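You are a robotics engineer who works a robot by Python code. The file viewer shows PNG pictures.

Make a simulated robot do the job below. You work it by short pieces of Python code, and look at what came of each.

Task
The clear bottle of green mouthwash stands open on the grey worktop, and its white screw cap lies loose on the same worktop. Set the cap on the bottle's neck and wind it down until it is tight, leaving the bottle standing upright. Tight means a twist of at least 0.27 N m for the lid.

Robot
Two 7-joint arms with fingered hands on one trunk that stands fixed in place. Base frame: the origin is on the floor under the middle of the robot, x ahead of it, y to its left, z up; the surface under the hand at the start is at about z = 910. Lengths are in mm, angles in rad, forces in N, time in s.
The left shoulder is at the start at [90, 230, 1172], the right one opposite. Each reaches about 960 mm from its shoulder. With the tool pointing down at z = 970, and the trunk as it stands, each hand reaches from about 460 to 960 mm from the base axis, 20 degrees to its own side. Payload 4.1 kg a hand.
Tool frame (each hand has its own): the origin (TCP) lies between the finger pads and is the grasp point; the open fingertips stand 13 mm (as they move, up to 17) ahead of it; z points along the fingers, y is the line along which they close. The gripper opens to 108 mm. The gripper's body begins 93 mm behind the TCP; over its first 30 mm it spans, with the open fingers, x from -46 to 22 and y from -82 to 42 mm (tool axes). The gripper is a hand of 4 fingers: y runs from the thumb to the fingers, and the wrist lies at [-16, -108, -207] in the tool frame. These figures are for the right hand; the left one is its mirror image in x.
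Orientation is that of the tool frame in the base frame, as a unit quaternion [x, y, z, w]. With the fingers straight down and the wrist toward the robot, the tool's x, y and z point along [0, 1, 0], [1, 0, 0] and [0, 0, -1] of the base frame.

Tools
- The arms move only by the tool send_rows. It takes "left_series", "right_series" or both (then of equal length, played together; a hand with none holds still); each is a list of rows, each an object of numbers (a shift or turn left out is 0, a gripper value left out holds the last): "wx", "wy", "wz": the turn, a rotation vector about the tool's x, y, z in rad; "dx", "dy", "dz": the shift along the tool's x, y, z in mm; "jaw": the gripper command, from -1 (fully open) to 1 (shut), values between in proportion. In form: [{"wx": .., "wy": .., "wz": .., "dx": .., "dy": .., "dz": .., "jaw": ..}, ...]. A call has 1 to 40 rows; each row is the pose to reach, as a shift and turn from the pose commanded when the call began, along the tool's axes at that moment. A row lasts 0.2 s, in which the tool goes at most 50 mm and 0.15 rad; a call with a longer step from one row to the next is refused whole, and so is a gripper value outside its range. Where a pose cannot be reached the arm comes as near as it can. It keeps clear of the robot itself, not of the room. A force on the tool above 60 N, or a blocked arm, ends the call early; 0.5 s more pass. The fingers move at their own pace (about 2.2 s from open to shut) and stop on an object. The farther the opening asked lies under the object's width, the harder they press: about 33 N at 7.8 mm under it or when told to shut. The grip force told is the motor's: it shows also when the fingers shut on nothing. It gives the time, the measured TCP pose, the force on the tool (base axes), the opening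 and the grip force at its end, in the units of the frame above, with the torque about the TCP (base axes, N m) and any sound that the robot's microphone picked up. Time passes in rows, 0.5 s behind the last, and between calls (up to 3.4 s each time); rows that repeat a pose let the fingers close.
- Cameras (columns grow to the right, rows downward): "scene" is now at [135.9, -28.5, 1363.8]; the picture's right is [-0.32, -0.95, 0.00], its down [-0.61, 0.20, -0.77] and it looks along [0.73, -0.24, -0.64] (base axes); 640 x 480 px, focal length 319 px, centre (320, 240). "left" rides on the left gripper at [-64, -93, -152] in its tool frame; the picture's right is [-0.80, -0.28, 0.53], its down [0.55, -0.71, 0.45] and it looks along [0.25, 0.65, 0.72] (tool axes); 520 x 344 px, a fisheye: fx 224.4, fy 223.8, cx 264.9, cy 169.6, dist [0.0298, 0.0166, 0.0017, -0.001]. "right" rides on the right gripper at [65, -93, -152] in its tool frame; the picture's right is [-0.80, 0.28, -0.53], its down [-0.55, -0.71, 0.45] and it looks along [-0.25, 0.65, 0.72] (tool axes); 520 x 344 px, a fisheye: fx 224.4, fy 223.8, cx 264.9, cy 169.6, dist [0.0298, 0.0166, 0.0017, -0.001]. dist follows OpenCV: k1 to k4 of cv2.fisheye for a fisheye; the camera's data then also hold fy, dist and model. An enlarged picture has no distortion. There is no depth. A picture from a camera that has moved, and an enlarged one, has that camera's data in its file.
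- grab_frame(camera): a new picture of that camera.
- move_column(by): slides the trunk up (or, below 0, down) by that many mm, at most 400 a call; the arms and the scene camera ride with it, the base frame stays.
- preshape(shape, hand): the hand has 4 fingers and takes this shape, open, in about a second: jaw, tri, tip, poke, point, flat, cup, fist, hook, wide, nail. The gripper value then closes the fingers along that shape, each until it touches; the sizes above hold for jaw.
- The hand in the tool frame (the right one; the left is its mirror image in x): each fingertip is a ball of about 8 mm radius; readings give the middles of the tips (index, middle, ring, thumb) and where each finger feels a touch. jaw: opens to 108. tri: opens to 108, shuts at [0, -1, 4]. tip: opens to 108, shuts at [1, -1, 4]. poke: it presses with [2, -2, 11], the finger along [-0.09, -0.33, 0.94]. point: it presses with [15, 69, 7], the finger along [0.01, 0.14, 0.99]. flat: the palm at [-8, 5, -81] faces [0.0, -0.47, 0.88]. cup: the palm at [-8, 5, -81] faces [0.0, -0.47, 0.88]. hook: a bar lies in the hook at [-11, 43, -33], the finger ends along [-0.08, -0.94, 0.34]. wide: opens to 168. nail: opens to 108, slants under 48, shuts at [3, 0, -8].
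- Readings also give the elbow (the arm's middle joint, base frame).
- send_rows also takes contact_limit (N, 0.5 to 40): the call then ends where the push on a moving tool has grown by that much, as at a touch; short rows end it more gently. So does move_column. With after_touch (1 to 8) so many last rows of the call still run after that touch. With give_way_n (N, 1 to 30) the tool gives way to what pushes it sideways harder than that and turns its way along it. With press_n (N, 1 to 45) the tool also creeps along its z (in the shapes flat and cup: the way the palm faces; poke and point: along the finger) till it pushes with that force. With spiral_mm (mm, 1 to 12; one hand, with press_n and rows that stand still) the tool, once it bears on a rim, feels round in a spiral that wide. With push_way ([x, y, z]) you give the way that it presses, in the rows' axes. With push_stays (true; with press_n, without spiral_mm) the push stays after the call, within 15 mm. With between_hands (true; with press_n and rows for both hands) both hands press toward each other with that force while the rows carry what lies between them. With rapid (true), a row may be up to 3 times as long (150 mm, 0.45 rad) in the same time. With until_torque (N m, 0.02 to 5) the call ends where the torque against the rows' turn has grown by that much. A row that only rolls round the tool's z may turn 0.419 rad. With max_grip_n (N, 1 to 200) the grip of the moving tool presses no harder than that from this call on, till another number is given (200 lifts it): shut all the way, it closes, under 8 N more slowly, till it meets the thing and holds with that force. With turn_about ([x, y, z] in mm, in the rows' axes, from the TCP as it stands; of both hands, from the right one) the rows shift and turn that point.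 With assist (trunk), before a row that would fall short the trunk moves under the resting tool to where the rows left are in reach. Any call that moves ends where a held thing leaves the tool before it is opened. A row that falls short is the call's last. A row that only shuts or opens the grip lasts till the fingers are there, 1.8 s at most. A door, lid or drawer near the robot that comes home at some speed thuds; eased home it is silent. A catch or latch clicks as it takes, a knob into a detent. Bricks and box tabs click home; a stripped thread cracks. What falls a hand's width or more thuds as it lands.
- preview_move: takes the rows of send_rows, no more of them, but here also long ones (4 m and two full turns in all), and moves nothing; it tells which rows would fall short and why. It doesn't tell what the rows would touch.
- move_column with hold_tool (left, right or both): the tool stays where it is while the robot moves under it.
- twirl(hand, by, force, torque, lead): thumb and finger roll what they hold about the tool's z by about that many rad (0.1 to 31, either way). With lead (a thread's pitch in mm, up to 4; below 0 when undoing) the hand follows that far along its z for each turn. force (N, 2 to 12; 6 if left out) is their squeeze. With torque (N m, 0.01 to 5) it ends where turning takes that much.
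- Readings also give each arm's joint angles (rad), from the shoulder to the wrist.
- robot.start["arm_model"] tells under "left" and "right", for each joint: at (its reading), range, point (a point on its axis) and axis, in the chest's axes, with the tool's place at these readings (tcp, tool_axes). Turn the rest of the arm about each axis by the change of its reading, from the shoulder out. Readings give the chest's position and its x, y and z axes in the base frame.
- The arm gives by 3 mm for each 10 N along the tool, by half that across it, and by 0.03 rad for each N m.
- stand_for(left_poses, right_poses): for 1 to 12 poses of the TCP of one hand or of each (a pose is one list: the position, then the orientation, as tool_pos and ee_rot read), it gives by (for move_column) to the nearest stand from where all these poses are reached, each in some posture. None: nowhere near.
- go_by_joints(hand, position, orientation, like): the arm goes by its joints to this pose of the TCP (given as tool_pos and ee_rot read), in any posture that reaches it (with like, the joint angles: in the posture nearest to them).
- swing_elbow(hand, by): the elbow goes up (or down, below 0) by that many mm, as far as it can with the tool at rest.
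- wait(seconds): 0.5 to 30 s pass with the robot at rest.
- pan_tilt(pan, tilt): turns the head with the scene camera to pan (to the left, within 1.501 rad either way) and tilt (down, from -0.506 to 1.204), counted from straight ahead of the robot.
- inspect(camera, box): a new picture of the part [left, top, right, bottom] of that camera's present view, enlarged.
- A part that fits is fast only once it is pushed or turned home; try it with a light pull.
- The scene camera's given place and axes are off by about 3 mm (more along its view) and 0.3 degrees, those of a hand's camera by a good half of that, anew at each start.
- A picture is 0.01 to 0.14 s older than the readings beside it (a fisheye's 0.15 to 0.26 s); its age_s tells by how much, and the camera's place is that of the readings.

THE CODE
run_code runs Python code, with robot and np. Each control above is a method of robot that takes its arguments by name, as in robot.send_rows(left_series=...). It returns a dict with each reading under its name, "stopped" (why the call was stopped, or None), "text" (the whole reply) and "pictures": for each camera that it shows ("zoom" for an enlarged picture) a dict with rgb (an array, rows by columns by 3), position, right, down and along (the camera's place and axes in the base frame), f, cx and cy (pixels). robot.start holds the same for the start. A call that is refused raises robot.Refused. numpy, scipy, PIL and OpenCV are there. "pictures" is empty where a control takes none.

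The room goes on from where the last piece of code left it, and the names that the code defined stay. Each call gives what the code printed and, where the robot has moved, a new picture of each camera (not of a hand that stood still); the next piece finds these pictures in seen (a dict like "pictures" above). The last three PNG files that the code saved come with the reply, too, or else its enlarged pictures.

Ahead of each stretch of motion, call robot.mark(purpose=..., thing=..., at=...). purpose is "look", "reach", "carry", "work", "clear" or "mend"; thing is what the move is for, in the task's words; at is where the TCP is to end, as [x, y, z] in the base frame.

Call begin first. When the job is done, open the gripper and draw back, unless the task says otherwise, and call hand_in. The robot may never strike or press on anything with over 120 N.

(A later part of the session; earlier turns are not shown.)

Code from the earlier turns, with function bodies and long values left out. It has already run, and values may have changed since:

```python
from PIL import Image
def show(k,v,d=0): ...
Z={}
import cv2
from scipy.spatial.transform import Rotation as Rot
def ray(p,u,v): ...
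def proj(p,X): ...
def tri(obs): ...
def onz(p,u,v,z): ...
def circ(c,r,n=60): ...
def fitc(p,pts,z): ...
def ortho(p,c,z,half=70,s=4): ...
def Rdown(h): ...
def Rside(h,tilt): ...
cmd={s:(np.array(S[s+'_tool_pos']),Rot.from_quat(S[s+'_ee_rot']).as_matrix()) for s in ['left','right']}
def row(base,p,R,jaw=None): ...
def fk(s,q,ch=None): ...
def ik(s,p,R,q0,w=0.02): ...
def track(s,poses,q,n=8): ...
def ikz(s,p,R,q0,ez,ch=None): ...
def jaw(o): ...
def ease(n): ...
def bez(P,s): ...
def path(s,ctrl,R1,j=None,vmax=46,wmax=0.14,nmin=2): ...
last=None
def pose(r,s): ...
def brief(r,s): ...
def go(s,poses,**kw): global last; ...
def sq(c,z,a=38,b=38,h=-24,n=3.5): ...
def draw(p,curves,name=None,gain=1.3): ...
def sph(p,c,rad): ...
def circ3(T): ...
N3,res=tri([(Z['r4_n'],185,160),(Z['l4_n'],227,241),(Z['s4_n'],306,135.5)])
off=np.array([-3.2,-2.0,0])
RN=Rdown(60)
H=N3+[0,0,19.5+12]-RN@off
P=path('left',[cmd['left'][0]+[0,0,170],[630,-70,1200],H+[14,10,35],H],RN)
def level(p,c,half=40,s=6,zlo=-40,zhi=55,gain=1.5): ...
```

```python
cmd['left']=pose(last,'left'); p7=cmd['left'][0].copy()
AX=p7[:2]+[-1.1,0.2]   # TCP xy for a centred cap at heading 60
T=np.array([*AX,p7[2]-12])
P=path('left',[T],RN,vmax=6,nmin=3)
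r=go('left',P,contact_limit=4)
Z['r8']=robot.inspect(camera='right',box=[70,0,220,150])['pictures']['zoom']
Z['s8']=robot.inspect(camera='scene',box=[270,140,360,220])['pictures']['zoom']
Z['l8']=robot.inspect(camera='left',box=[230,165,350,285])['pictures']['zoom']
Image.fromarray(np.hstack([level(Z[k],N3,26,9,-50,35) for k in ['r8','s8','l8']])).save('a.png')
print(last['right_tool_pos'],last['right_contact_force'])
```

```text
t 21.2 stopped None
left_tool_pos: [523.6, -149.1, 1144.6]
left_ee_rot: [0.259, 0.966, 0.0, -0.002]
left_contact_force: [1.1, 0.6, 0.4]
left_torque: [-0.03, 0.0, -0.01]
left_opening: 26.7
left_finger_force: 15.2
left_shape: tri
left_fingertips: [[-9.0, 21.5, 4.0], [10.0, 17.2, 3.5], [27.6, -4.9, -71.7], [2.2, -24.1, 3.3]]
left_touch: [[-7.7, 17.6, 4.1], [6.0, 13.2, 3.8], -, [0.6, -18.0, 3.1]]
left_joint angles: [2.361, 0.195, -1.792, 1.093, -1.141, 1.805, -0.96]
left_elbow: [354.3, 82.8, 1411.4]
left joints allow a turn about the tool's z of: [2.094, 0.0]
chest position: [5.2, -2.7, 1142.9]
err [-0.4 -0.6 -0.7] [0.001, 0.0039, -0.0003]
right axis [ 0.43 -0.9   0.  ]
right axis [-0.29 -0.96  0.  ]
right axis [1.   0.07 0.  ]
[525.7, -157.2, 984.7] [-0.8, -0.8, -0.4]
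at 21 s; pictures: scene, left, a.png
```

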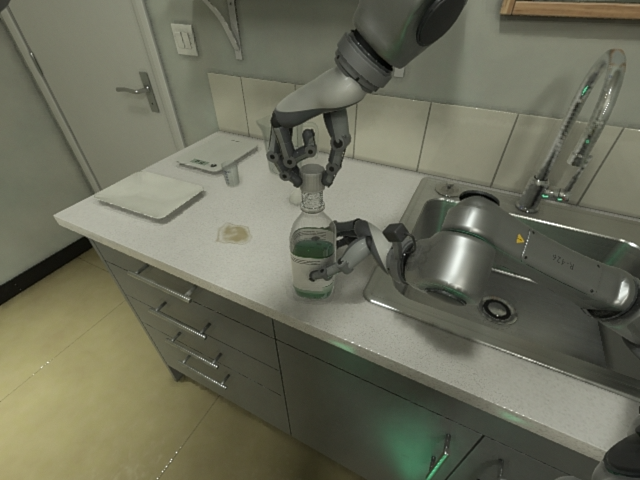

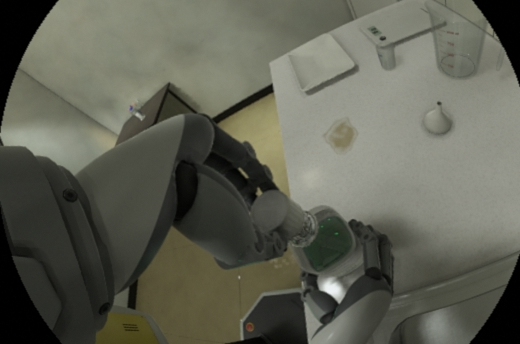

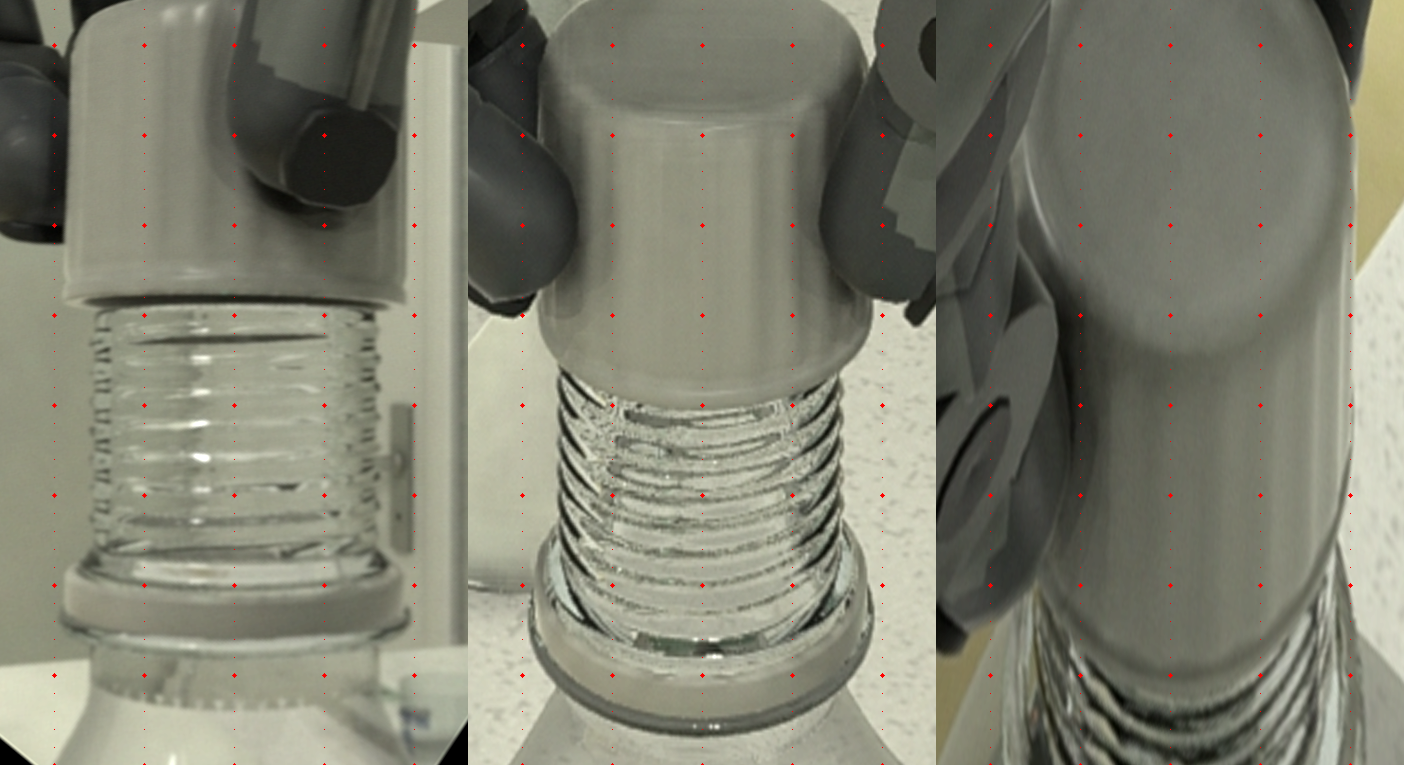

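```python
cmd['left']=pose(last,'left'); p8=cmd['left'][0].copy()
P=[(p8+[0.1,0.3,-d],RN,None) for d in np.arange(2.5,31,2.5)]
r=go('left',P,contact_limit=4)
def look(tag):
    Z['r'+tag]=robot.inspect(camera='right',box=[70,10,220,160])['pictures']['zoom']
    Z['s'+tag]=robot.inspect(camera='scene',box=[270,145,360,225])['pictures']['zoom']
    Z['l'+tag]=robot.inspect(camera='left',box=[220,155,350,285])['pictures']['zoom']
    Image.fromarray(np.hstack([level(Z[k+tag],N3,26,9,-50,35) for k in 'rsl'])).save('a.png')
    print('right',last['right_tool_pos'],last['right_contact_force'],last['right_torque'],last['right_finger_force'])
look('9')
```

```text
t 24.2 stopped stopped in row 12 (left hand): the force on the tool changed by as much as was asked; the commanded pose now lies on the row's line, as far along as the tool got
left_tool_pos: [523.6, -146.6, 1119.2]
left_ee_rot: [0.259, 0.966, 0.0, 0.004]
left_contact_force: [0.6, -0.2, 0.8]
left_torque: [0.02, 0.0, 0.01]
left_opening: 26.7
left_finger_force: 15.4
left_shape: tri
left_fingertips: [[-9.0, 21.5, 4.0], [10.0, 17.2, 3.5], [27.6, -4.9, -71.7], [2.2, -24.1, 3.3]]
left_touch: [[-8.1, 16.7, 3.8], [5.9, 13.3, 4.1], -, [0.0, -19.0, 3.0]]
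left_joint angles: [2.337, 0.188, -1.798, 1.136, -1.157, 1.768, -0.909]
left_elbow: [360.0, 81.6, 1402.9]
left joints allow a turn about the tool's z of: [2.269, 0.0]
chest position: [5.2, -2.7, 1142.9]
stopped in row 12 (left hand): the force on the tool changed by as much as was asked; the commanded pose now lies on the row's line, as far along as the tool got
err [-0.1  2.2  4.6] [-0.0021, -0.0077, -0.0003]
right axis [ 0.43 -0.9   0.  ]
right axis [-0.29 -0.96  0.  ]
right axis [1.   0.06 0.  ]
right [525.7, -157.1, 984.8] [-1.4, -0.9, -0.7] [-0.01, 0.04, 0.04] 20.6
at 24 s; pictures: scene, left, a.png
```

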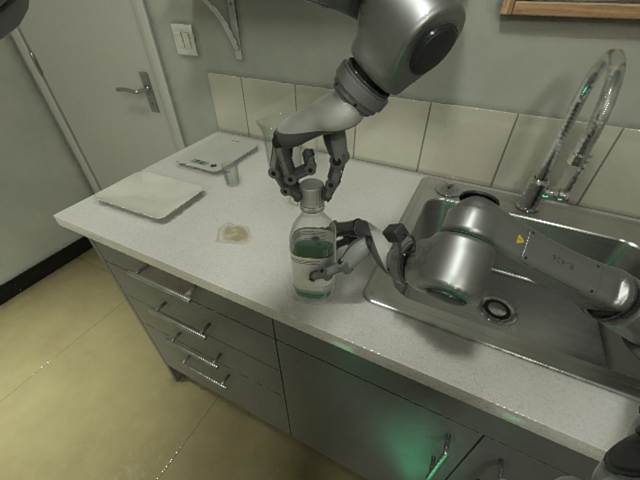

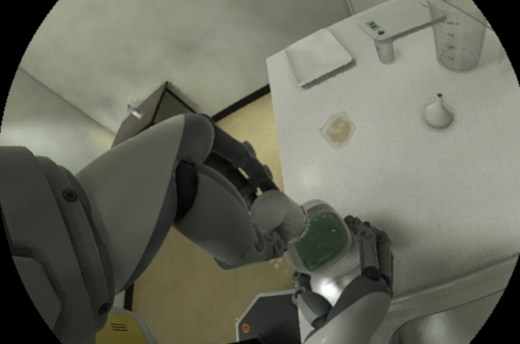

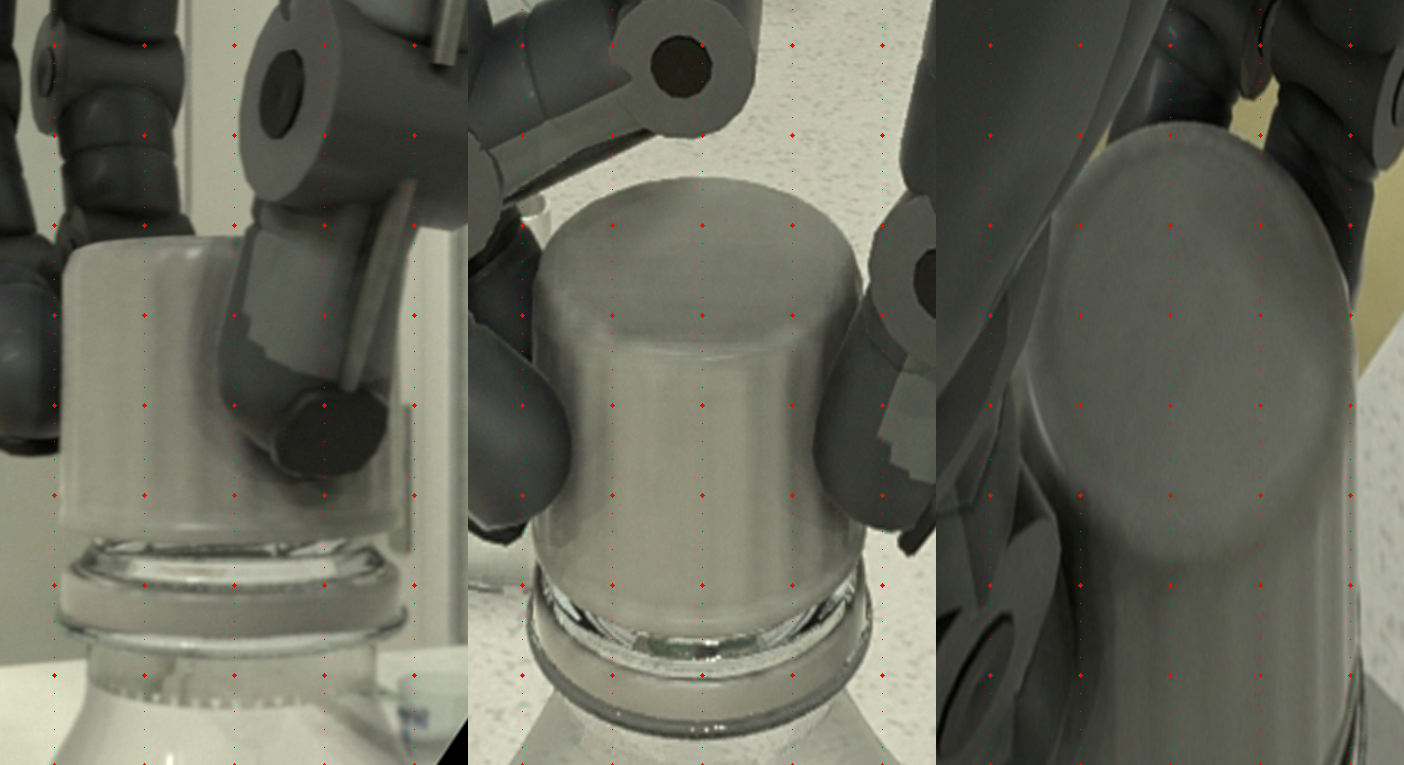

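```python
def heading(r):
    R=pose(r,'left')[1]; return np.degrees(np.arctan2(R[1,1],R[0,1]))
def capoff(r):
    t=r['left_touch']; print('touch',t)
    tips=np.array(r['left_fingertips'])[[0,1,3]]
    return circ3(tips[:,:2])
print(capoff(last),heading(last))
def wind(total,step,about,**kw):
    global last
    n=int(np.ceil(total/step))+1
    w=np.ones(n); w[0]=0.5; w[-1]=0.5; a=np.cumsum(w)/w.sum()*total
    r=robot.send_rows(left_series=[dict(wz=float(x)) for x in a],turn_about=[float(about[0]),float(about[1]),0.0],**kw)
    last=r; cmd['left']=pose(r,'left'); brief(r,'left'); print('heading',heading(r)); return r
robot.mark(purpose='work',thing='white screw cap',at=[526,-148,1117])
r=wind(np.radians(122),0.2,(-3.2,-1.4),press_n=4,until_torque=0.3,max_grip_n=25)
look('10')
```

```text
touch [[-8.1, 16.7, 3.8], [5.9, 13.3, 4.1], None, [0.0, -19.0, 3.0]]
[-4.22 -1.5  23.49] 59.98263114490352
t 27.1 stopped None
left_tool_pos: [529.8, -150.7, 1118.5]
left_ee_rot: [0.971, 0.24, 0.004, 0.005]
left_contact_force: [3.2, -0.1, 2.7]
left_torque: [-0.09, -0.1, 0.06]
left_opening: 22.0
left_finger_force: 24.8
left_shape: tri
left_fingertips: [[-11.5, 22.7, 5.0], [9.0, 16.1, 5.3], [27.6, -4.9, -71.7], [1.0, -23.0, 2.6]]
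left_touch: [[-9.7, 17.4, 4.9], [5.7, 12.8, 6.2], -, [0.7, -17.7, 3.3]]
left_joint angles: [1.897, 0.635, -1.356, 1.564, -1.36, 0.955, -2.847]
left_elbow: [440.0, 284.4, 1320.2]
left joints allow a turn about the tool's z of: [0.0, -2.094]
chest position: [3.7, -1.3, 1143.7]
heading -62.23495088166595
right axis [ 0.42 -0.91  0.  ]
right axis [-0.29 -0.96  0.  ]
right axis [-0.48 -0.88  0.  ]
right [525.6, -156.3, 987.2] [-3.2, -1.0, 0.6] [-0.04, -0.18, 0.01] 20.0
at 27 s; pictures: scene, left, a.png
```

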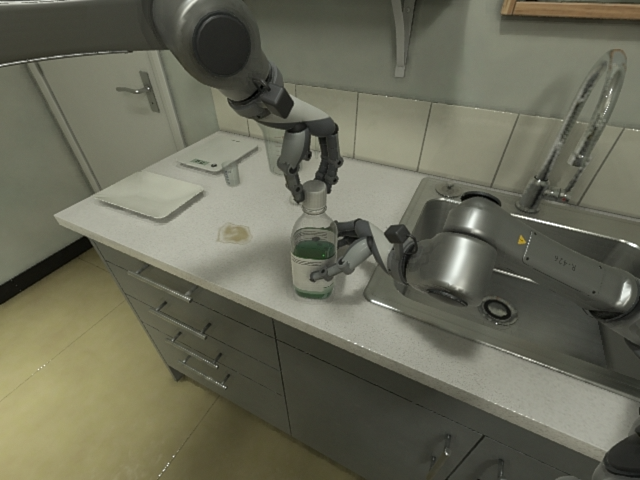

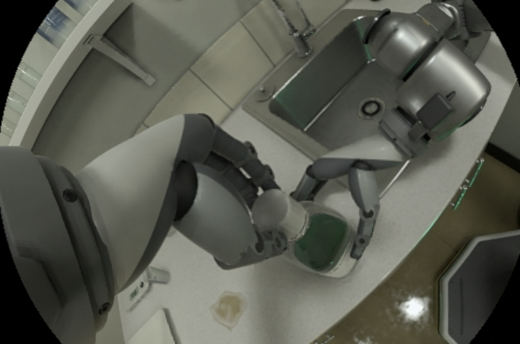

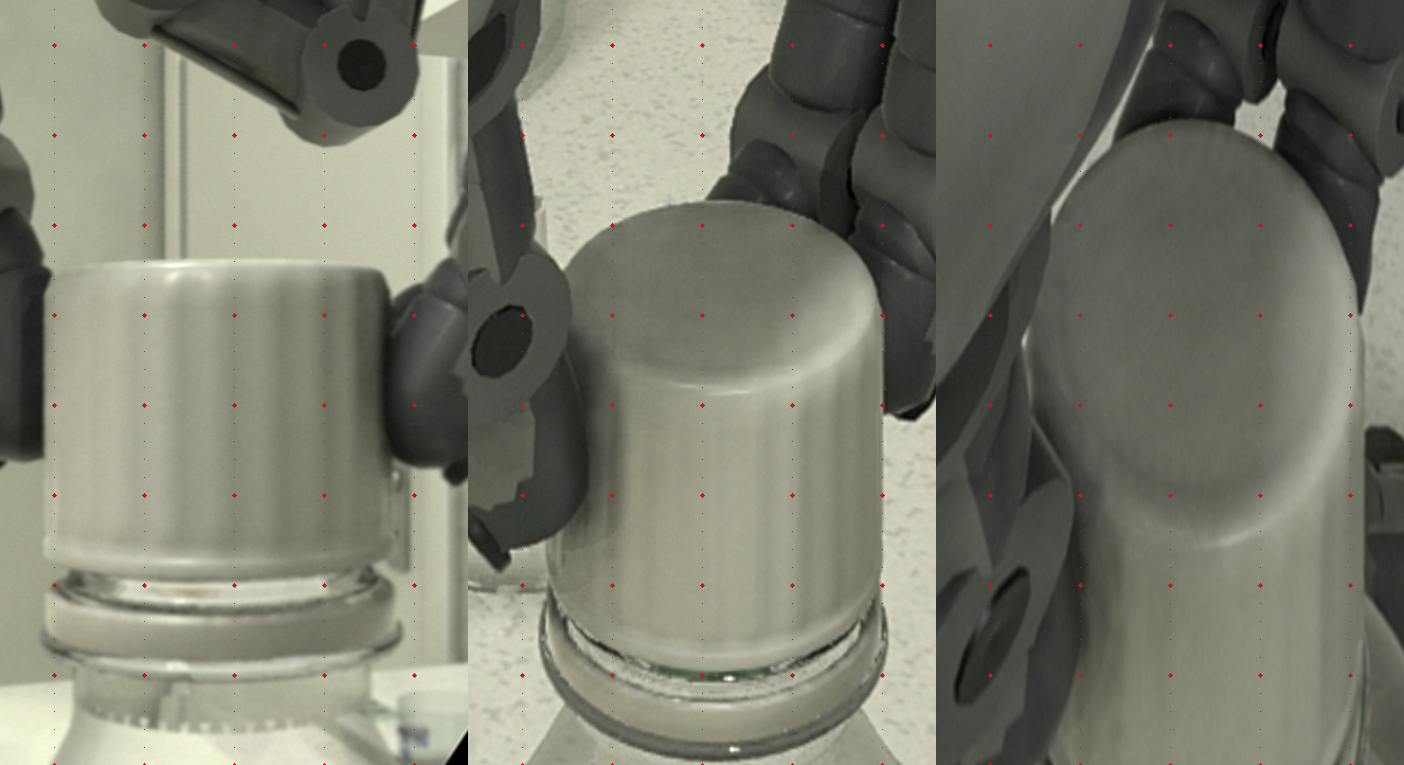

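```python
def swingback(target,h1,opening=56):
    p0,R0=cmd['left']; h0=heading(last)
    n=int(np.ceil(np.radians(h1-h0)/0.14))+1
    w=np.ones(n); w[0]=0.5; w[-1]=0.5; a=np.cumsum(w)/w.sum()
    E=Rot.from_matrix(R0@Rdown(h0).T).as_rotvec()
    P=[(p0,R0,jaw(opening))]+[(p0+(np.array(target)-p0)*min(1,2*s),Rot.from_rotvec(E*(1-s)).as_matrix()@Rdown(h0+(h1-h0)*s),None) for s in a]
    return P
P=swingback([525.5,-149.5,1118.0],60)
print(len(P),robot.preview_move(left_series=[row(cmd['left'],*p) for p in P])['text'])
robot.mark(purpose='work',thing='white screw cap',at=[525.5,-149.5,1118.0])
r=go('left',P)
look('11')
```

```text
18 every row is in reach
left fingertips at the last pose, as now bent (base frame): [[545.0, -134.0, 1112.0], [525.0, -130.0, 1112.0], [499.0, -139.0, 1188.0], [512.0, -168.0, 1114.0]]
t 33.2 stopped None
left_tool_pos: [524.9, -147.3, 1117.2]
left_ee_rot: [0.257, 0.967, 0.002, -0.003]
left_contact_force: [-0.3, 0.5, 0.0]
left_torque: [0.02, 0.0, -0.01]
left_opening: 56.0
left_finger_force: 0.0
left_shape: tri
left_fingertips: [[-9.6, 36.7, 3.2], [9.1, 35.1, 3.6], [27.0, -8.5, -59.7], [3.6, -36.1, 3.1]]
left_joint angles: [2.304, 0.185, -1.754, 1.114, -1.199, 1.806, -0.909]
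left_elbow: [371.3, 84.7, 1393.2]
left joints allow a turn about the tool's z of: [2.269, 0.0]
chest position: [3.6, -2.5, 1142.8]
err [-0.6  2.2 -0.8] [0.0054, 0.0048, 0.0041]
right axis [ 0.43 -0.9   0.  ]
right axis [-0.29 -0.96  0.  ]
right axis [1.   0.09 0.  ]
right [525.8, -156.7, 985.0] [0.8, 0.4, 0.1] [-0.05, 0.09, 0.01] 20.1
at 33 s; pictures: scene, left, a.png
```

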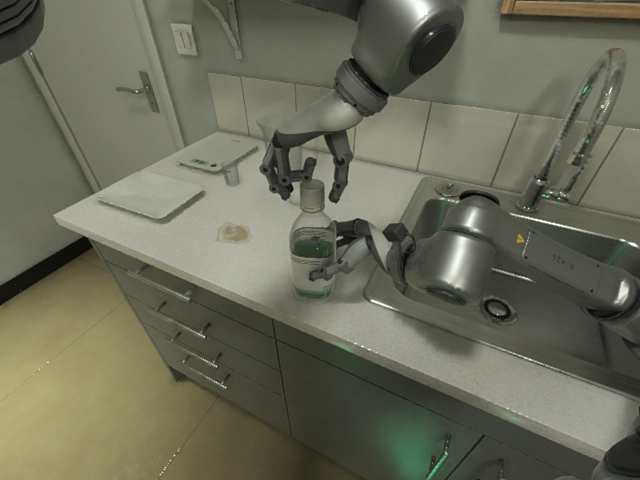

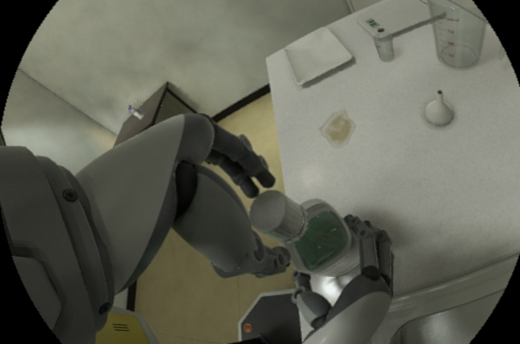

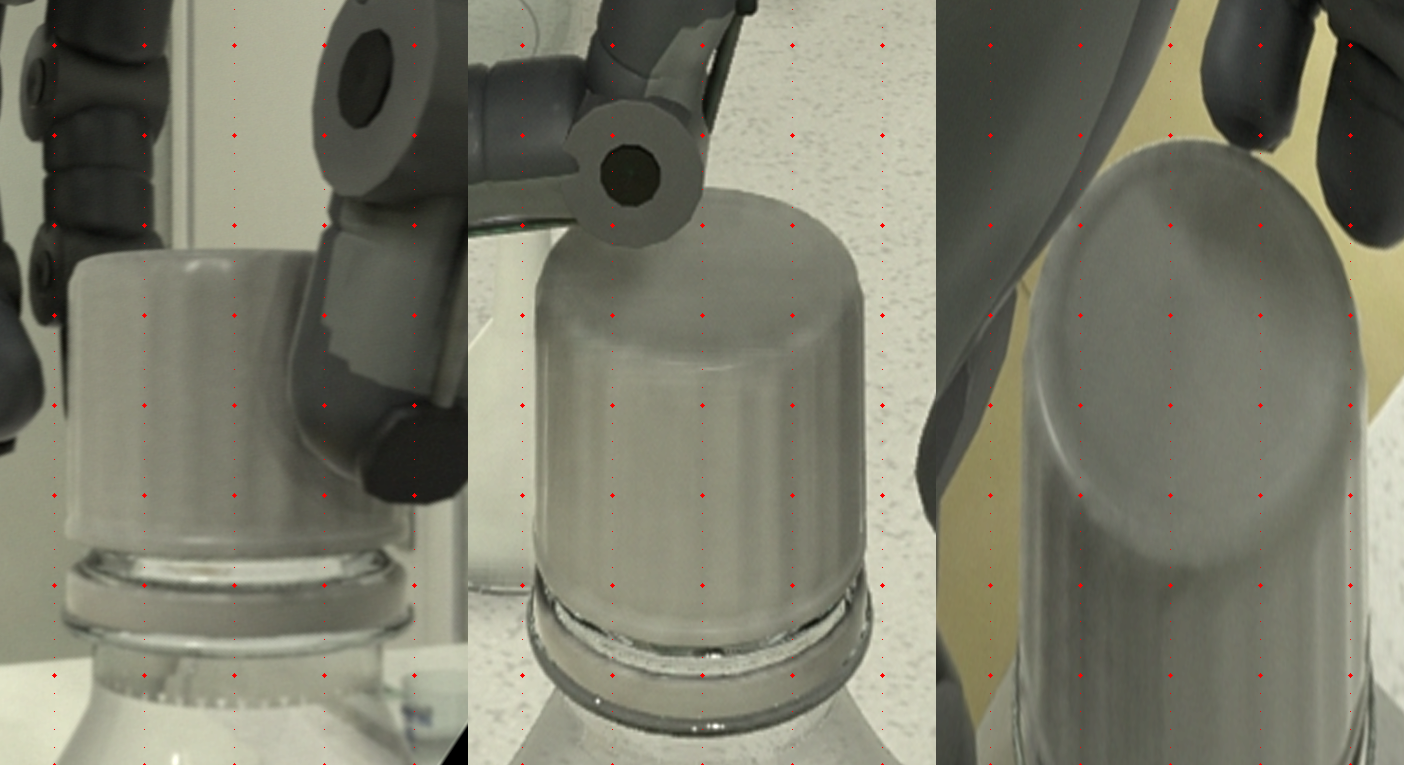

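```python
cmd['left']=pose(last,'left'); p0=cmd['left'][0]
T=p0+RN@np.array([-2.0,-0.5,0])
r=go('left',[(T,RN,jaw(45)),(T,RN,1.0)],max_grip_n=25)
c=capoff(r); print(c)
look('12')
```

```text
t 34.7 stopped None
left_tool_pos: [524.8, -148.5, 1117.7]
left_ee_rot: [0.257, 0.966, 0.001, 0.001]
left_contact_force: [-0.6, -0.3, -0.7]
left_torque: [-0.03, -0.04, -0.03]
left_opening: 28.5
left_finger_force: 24.7
left_shape: tri
left_fingertips: [[-9.6, 21.1, 5.0], [9.4, 19.6, 4.0], [26.7, -7.9, -60.3], [2.6, -23.8, 2.6]]
left_touch: [[-9.6, 17.2, 5.2], [7.6, 16.3, 4.2], -, [0.7, -18.1, 3.3]]
left_joint angles: [2.306, 0.182, -1.754, 1.114, -1.203, 1.805, -0.908]
left_elbow: [369.1, 80.4, 1391.6]
left joints allow a turn about the tool's z of: [2.269, 0.0]
chest position: [3.6, -2.5, 1142.8]
err [-1.58  0.23  0.5 ] [0.0014, -0.0025, 0.0036]
touch [[-9.6, 17.2, 5.2], [7.6, 16.3, 4.2], None, [0.7, -18.1, 3.3]]
[-1.78 -0.88 23.33]
right axis [ 0.43 -0.9   0.  ]
right axis [-0.29 -0.96  0.  ]
right axis [1.   0.07 0.  ]
right [525.8, -156.7, 985.0] [0.2, 1.3, 1.5] [-0.01, 0.1, 0.0] 19.6
at 35 s; pictures: scene, left, a.png
```

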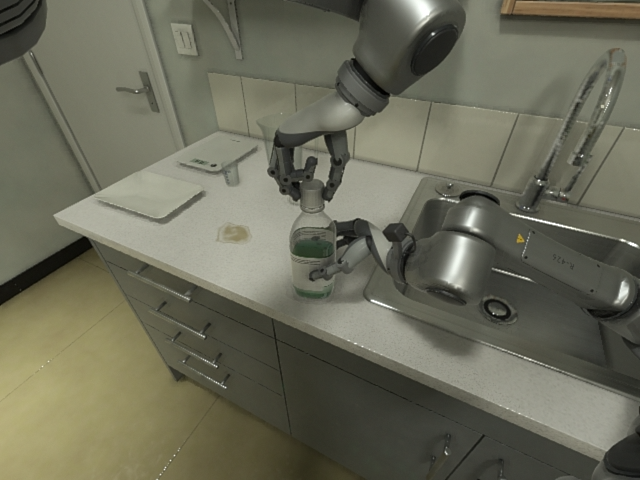

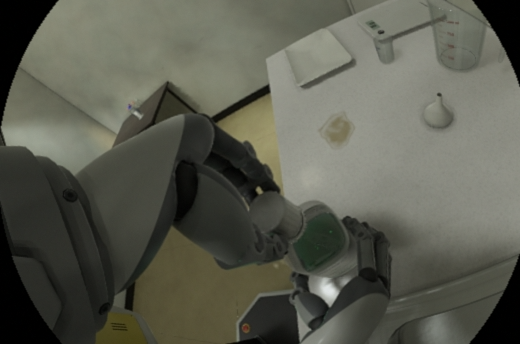

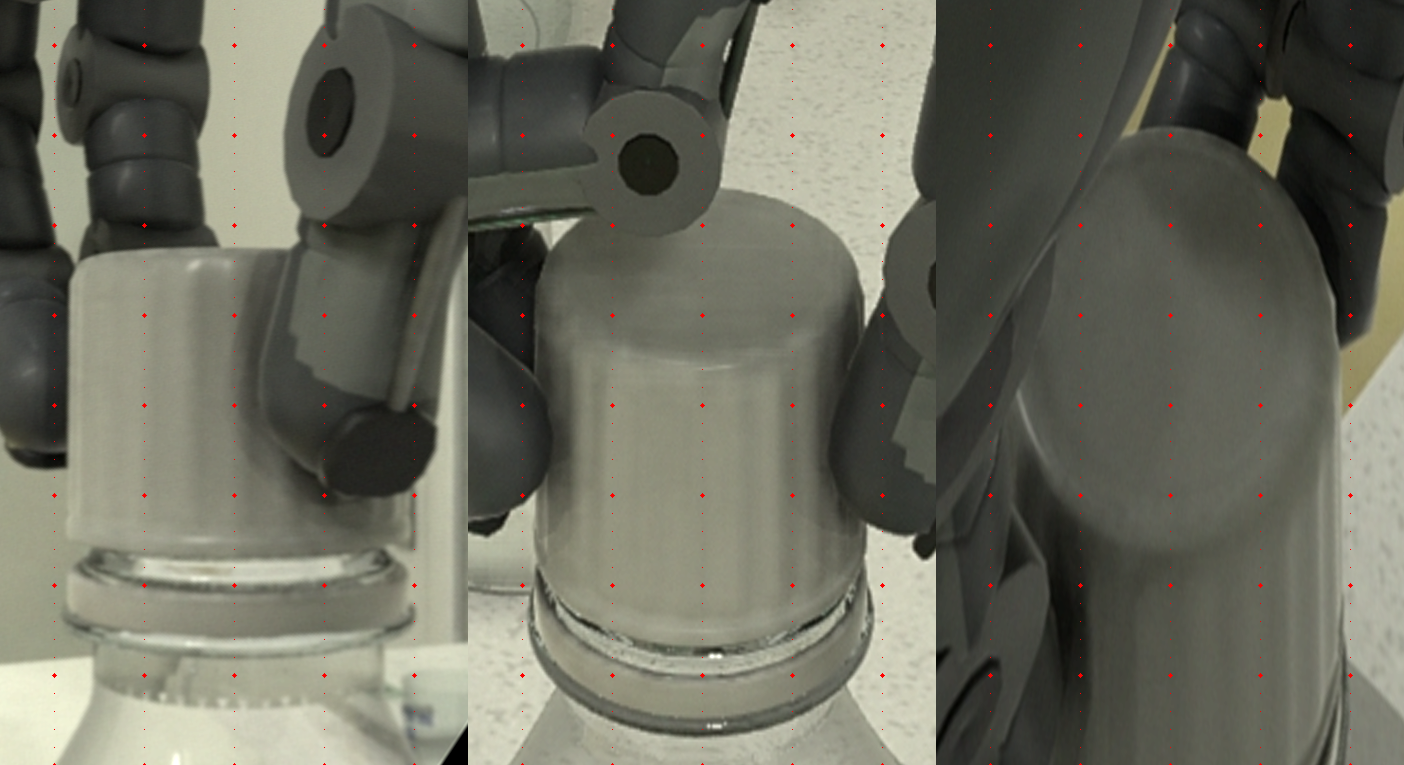

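```python
robot.mark(purpose='work',thing='white screw cap',at=[526,-149,1116.5])
r=wind(np.radians(122),0.16,(-0.3,-0.6),press_n=3,until_torque=0.22)
look('13')
```

```text
t 38.2 stopped None
left_tool_pos: [527.1, -150.5, 1116.8]
left_ee_rot: [0.97, 0.243, 0.003, 0.001]
left_contact_force: [3.5, -0.6, 1.5]
left_torque: [-0.08, -0.04, 0.08]
left_opening: 26.0
left_finger_force: 24.8
left_shape: tri
left_fingertips: [[-10.2, 22.7, 3.8], [9.4, 19.6, 4.0], [28.0, -4.4, -70.4], [1.1, -23.6, 2.6]]
left_touch: [[-8.1, 18.1, 4.5], [7.3, 15.7, 4.8], -, [0.4, -17.5, 3.4]]
left_joint angles: [1.883, 0.625, -1.33, 1.562, -1.384, 0.986, -2.829]
left_elbow: [443.2, 284.8, 1315.6]
left joints allow a turn about the tool's z of: [0.0, -2.269]
chest position: [3.7, -1.0, 1143.0]
heading -61.87244586553445
right axis [ 0.43 -0.9   0.  ]
right axis [-0.29 -0.96  0.  ]
right axis [-0.45 -0.89  0.  ]
right [524.6, -157.1, 986.2] [-2.4, 0.2, -0.4] [-0.01, -0.17, -0.06] 20.6
at 38 s; pictures: scene, left, a.png
```

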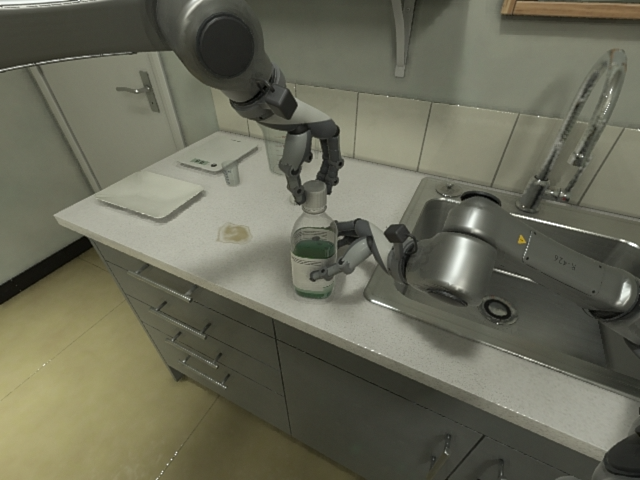

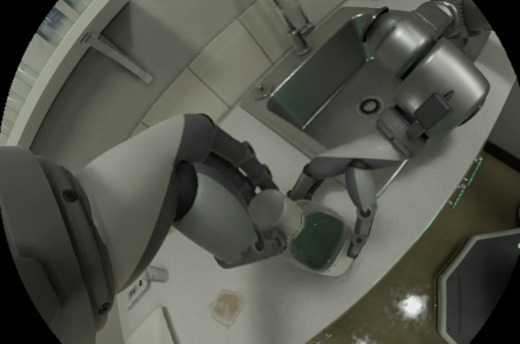

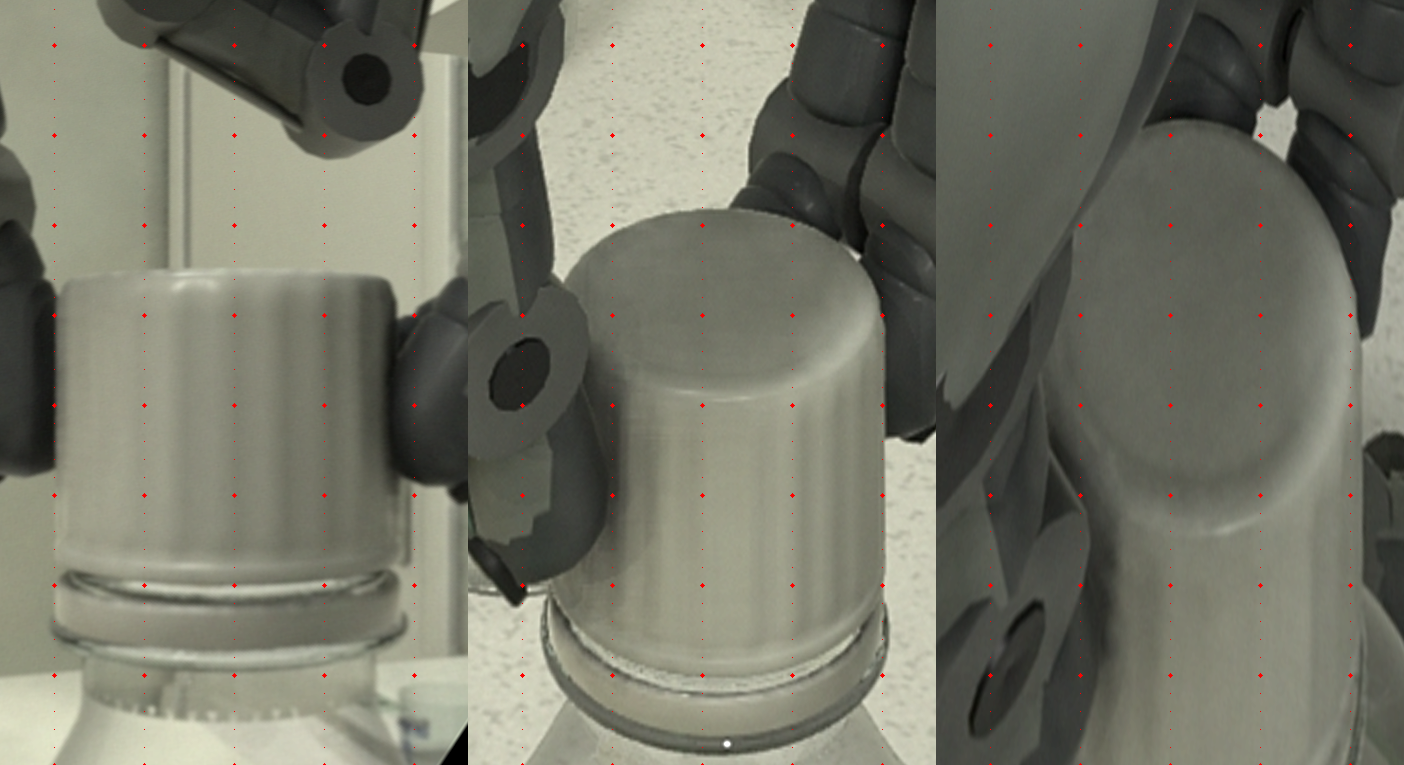

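```python
def regrip(total,opening=54,step=0.25,grip=25):
    global last
    n=int(np.ceil(total/step))+1
    w=np.ones(n); w[0]=0.5; w[-1]=0.5; a=np.cumsum(w)/w.sum()*total
    rows=[dict(jaw=jaw(opening))]+[dict(wz=-float(x)) for x in a]+[dict(wz=-float(total),jaw=jaw(46)),dict(wz=-float(total),jaw=1.0)]
    r=robot.send_rows(left_series=rows,max_grip_n=grip); last=r; cmd['left']=pose(r,'left'); brief(r,'left'); print('heading',heading(r),capoff(r)); return r
robot.mark(purpose='work',thing='white screw cap',at=[525.5,-149,1116.5])
r=regrip(np.radians(122))
look('14')
```

```text
t 43.5 stopped None
left_tool_pos: [525.9, -149.2, 1116.1]
left_ee_rot: [0.26, 0.966, 0.001, -0.001]
left_contact_force: [-0.3, 1.0, -0.8]
left_mean force: [0.1, 0.26, 0.15]
left_torque: [0.04, 0.0, 0.02]
left_opening: 28.4
left_finger_force: 16.5
left_shape: tri
left_fingertips: [[-10.2, 23.0, 4.8], [8.8, 20.0, 3.5], [26.6, -7.1, -60.4], [1.7, -25.5, 2.5]]
left_touch: [[-8.2, 17.7, 4.8], [7.8, 14.7, 4.3], -, [1.2, -18.5, 3.0]]
left_joint angles: [2.278, 0.183, -1.714, 1.114, -1.241, 1.824, -0.897]
left_elbow: [375.1, 86.4, 1382.8]
left joints allow a turn about the tool's z of: [2.269, -0.175]
chest position: [3.0, -3.0, 1144.1]
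touch [[-8.2, 17.7, 4.8], [7.8, 14.7, 4.3], None, [1.2, -18.5, 3.0]]
heading 59.8714330772524 [-4.29 -1.26 24.97]
right axis [ 0.43 -0.9   0.  ]
right axis [-0.29 -0.96  0.  ]
right axis [1.   0.07 0.  ]
right [524.2, -155.8, 985.9] [0.1, -0.4, -0.5] [-0.01, 0.05, -0.04] 19.6
at 44 s; pictures: scene, left, a.png
```

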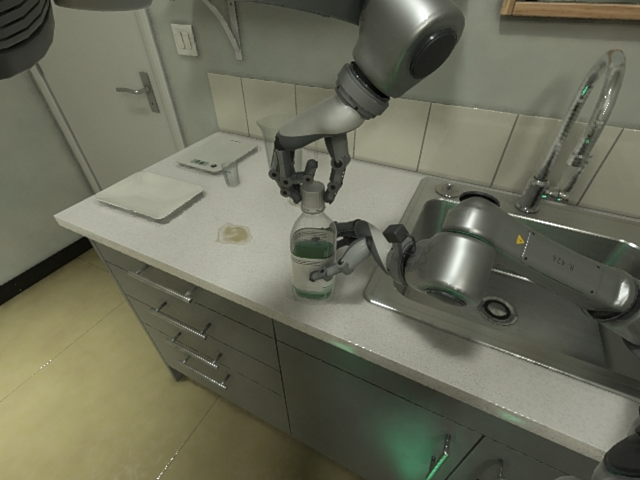

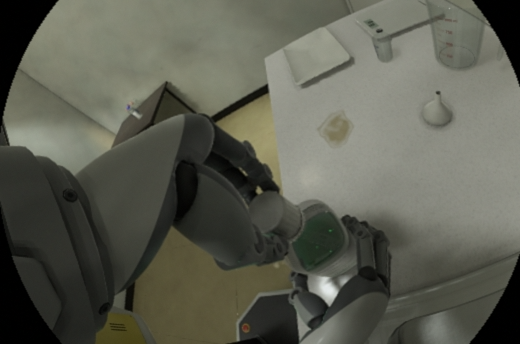

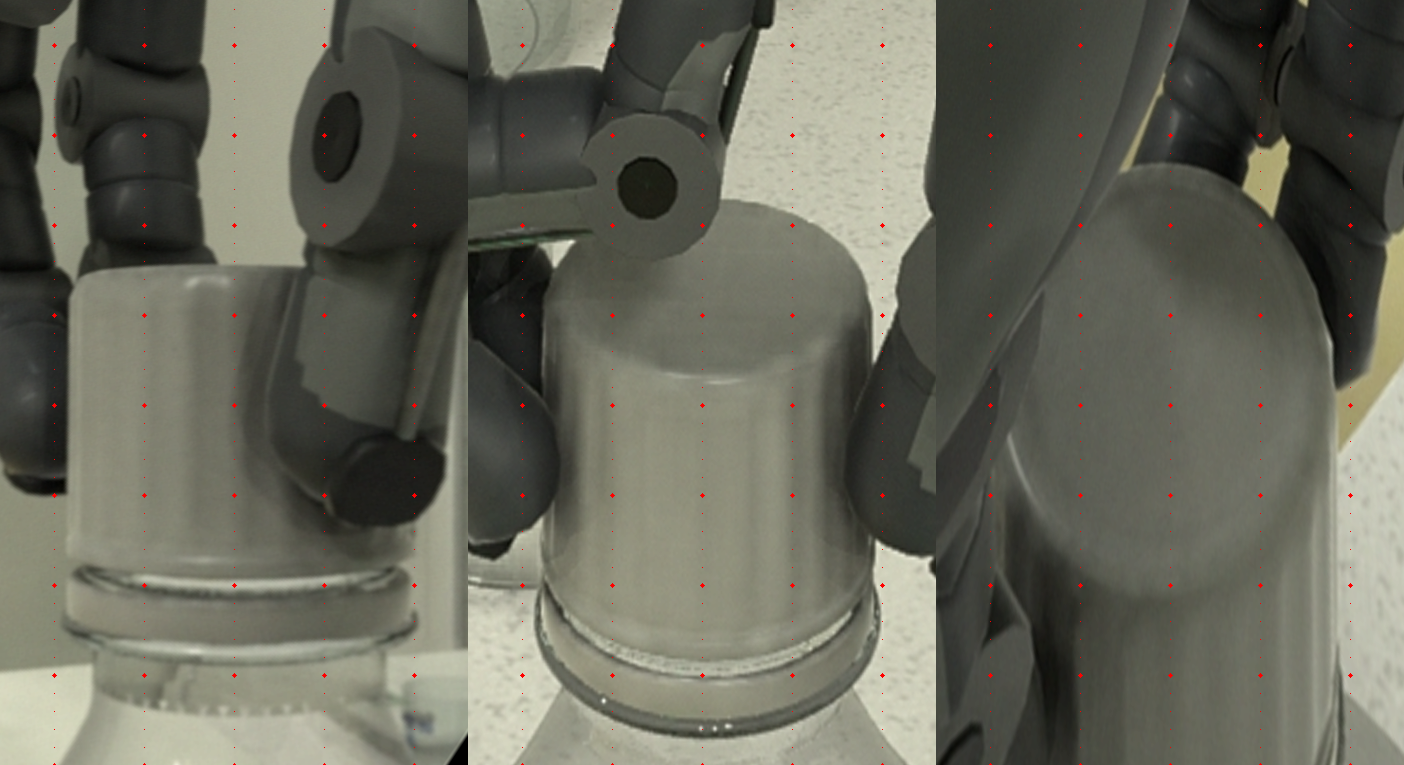

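```python
def wind(total,step,about,drift=(0,0),**kw):
    global last
    n=int(np.ceil(total/step))+1
    w=np.ones(n); w[0]=0.5; w[-1]=0.5; a=np.cumsum(w)/w.sum()*total
    r=robot.send_rows(left_series=[dict(wz=float(x),dx=float(drift[0]*x/total),dy=float(drift[1]*x/total)) for x in a],turn_about=[float(about[0]),float(about[1]),0.0],**kw)
    last=r; cmd['left']=pose(r,'left'); brief(r,'left'); print('heading',heading(r)); return r
robot.mark(purpose='work',thing='white screw cap',at=[526,-149,1115])
r=wind(np.radians(122),0.12,(-0.3,-0.6),drift=(-1.5,2.0),press_n=3,until_torque=0.22)
look('15')
```

```text
t 45.0 stopped stopped in row 5 (left hand): the torque grew by the amount asked; the commanded pose is now the measured one
left_tool_pos: [526.2, -149.9, 1115.0]
left_ee_rot: [0.419, 0.908, 0.003, -0.003]
left_contact_force: [-2.5, 0.9, 0.0]
left_torque: [0.05, -0.09, 0.13]
left_opening: 25.4
left_finger_force: 24.7
left_shape: tri
left_fingertips: [[-10.2, 23.0, 4.8], [9.6, 19.3, 4.8], [26.8, -4.4, -70.9], [1.0, -23.4, 2.4]]
left_touch: [[-9.2, 18.0, 5.7], [7.2, 15.4, 4.0], -, [0.2, -17.7, 2.1]]
left_joint angles: [2.278, 0.265, -1.663, 1.278, -1.363, 1.677, -1.101]
left_elbow: [381.9, 112.2, 1400.4]
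left joints allow a turn about the tool's z of: [1.92, -0.698]
chest position: [2.8, -3.0, 1144.1]
stopped in row 5 (left hand): the torque grew by the amount asked; the commanded pose is now the measured one
heading 40.45705299731541
right axis [ 0.43 -0.9   0.  ]
right axis [-0.29 -0.96  0.  ]
right axis [ 0.97 -0.24  0.  ]
right [526.7, -158.2, 984.8] [0.7, -0.2, 0.6] [0.05, 0.1, -0.12] 19.5
at 45 s; pictures: scene, left, a.png
```

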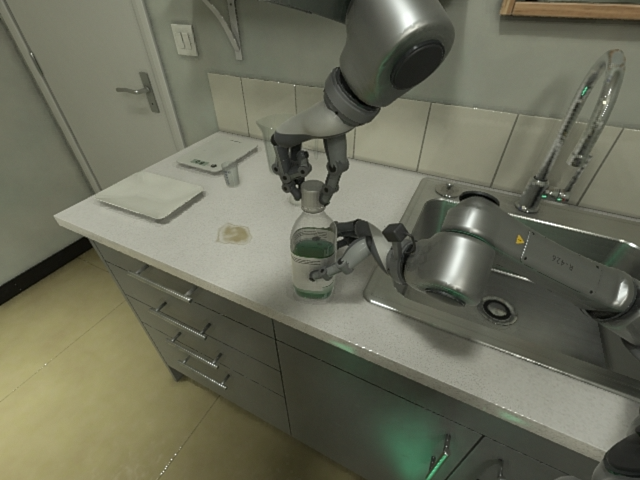

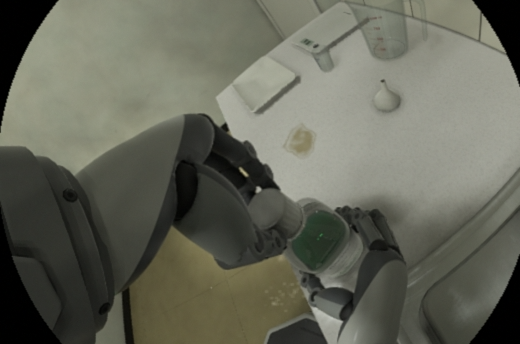

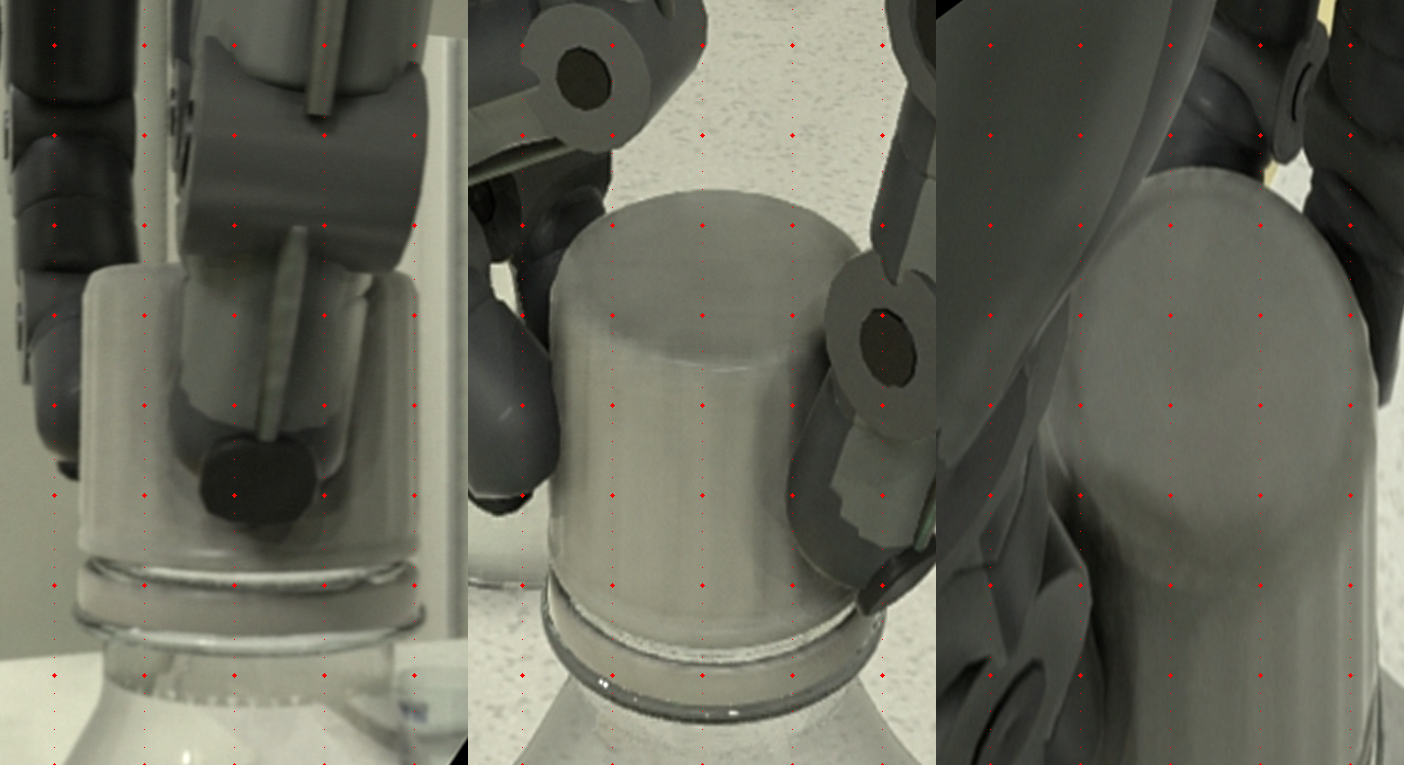

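```python
robot.mark(purpose='work',thing='white screw cap',at=[526,-150,1115])
r=wind(0.36,0.04,(-0.3,-0.6),until_torque=0.28)
look('16')
```

```text
t 47.4 stopped stopped in row 6 (left hand): the torque grew by the amount asked; the commanded pose is now the measured one
left_tool_pos: [526.4, -148.7, 1114.9]
left_ee_rot: [0.487, 0.873, 0.001, -0.001]
left_contact_force: [0.4, 1.1, 1.9]
left_torque: [0.02, -0.06, 0.24]
left_opening: 25.2
left_finger_force: 24.5
left_shape: tri
left_fingertips: [[-10.2, 23.0, 4.8], [10.3, 17.7, 3.0], [26.8, -4.4, -70.9], [0.5, -21.9, 2.8]]
left_touch: [[-9.5, 17.9, 5.1], [6.8, 13.7, 4.2], -, [0.8, -16.9, 3.0]]
left_joint angles: [2.271, 0.309, -1.641, 1.351, -1.417, 1.607, -1.189]
left_elbow: [379.9, 128.6, 1404.7]
left joints allow a turn about the tool's z of: [1.745, -0.873]
chest position: [2.9, -2.9, 1144.0]
stopped in row 6 (left hand): the torque grew by the amount asked; the commanded pose is now the measured one
heading 31.690319011918163
right axis [ 0.42 -0.91  0.  ]
right axis [-0.29 -0.96  0.  ]
right axis [ 0.92 -0.39  0.  ]
right [527.5, -158.0, 986.1] [-2.0, -0.8, -0.7] [0.02, 0.06, -0.25] 19.9
at 47 s; pictures: scene, left, a.png
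```

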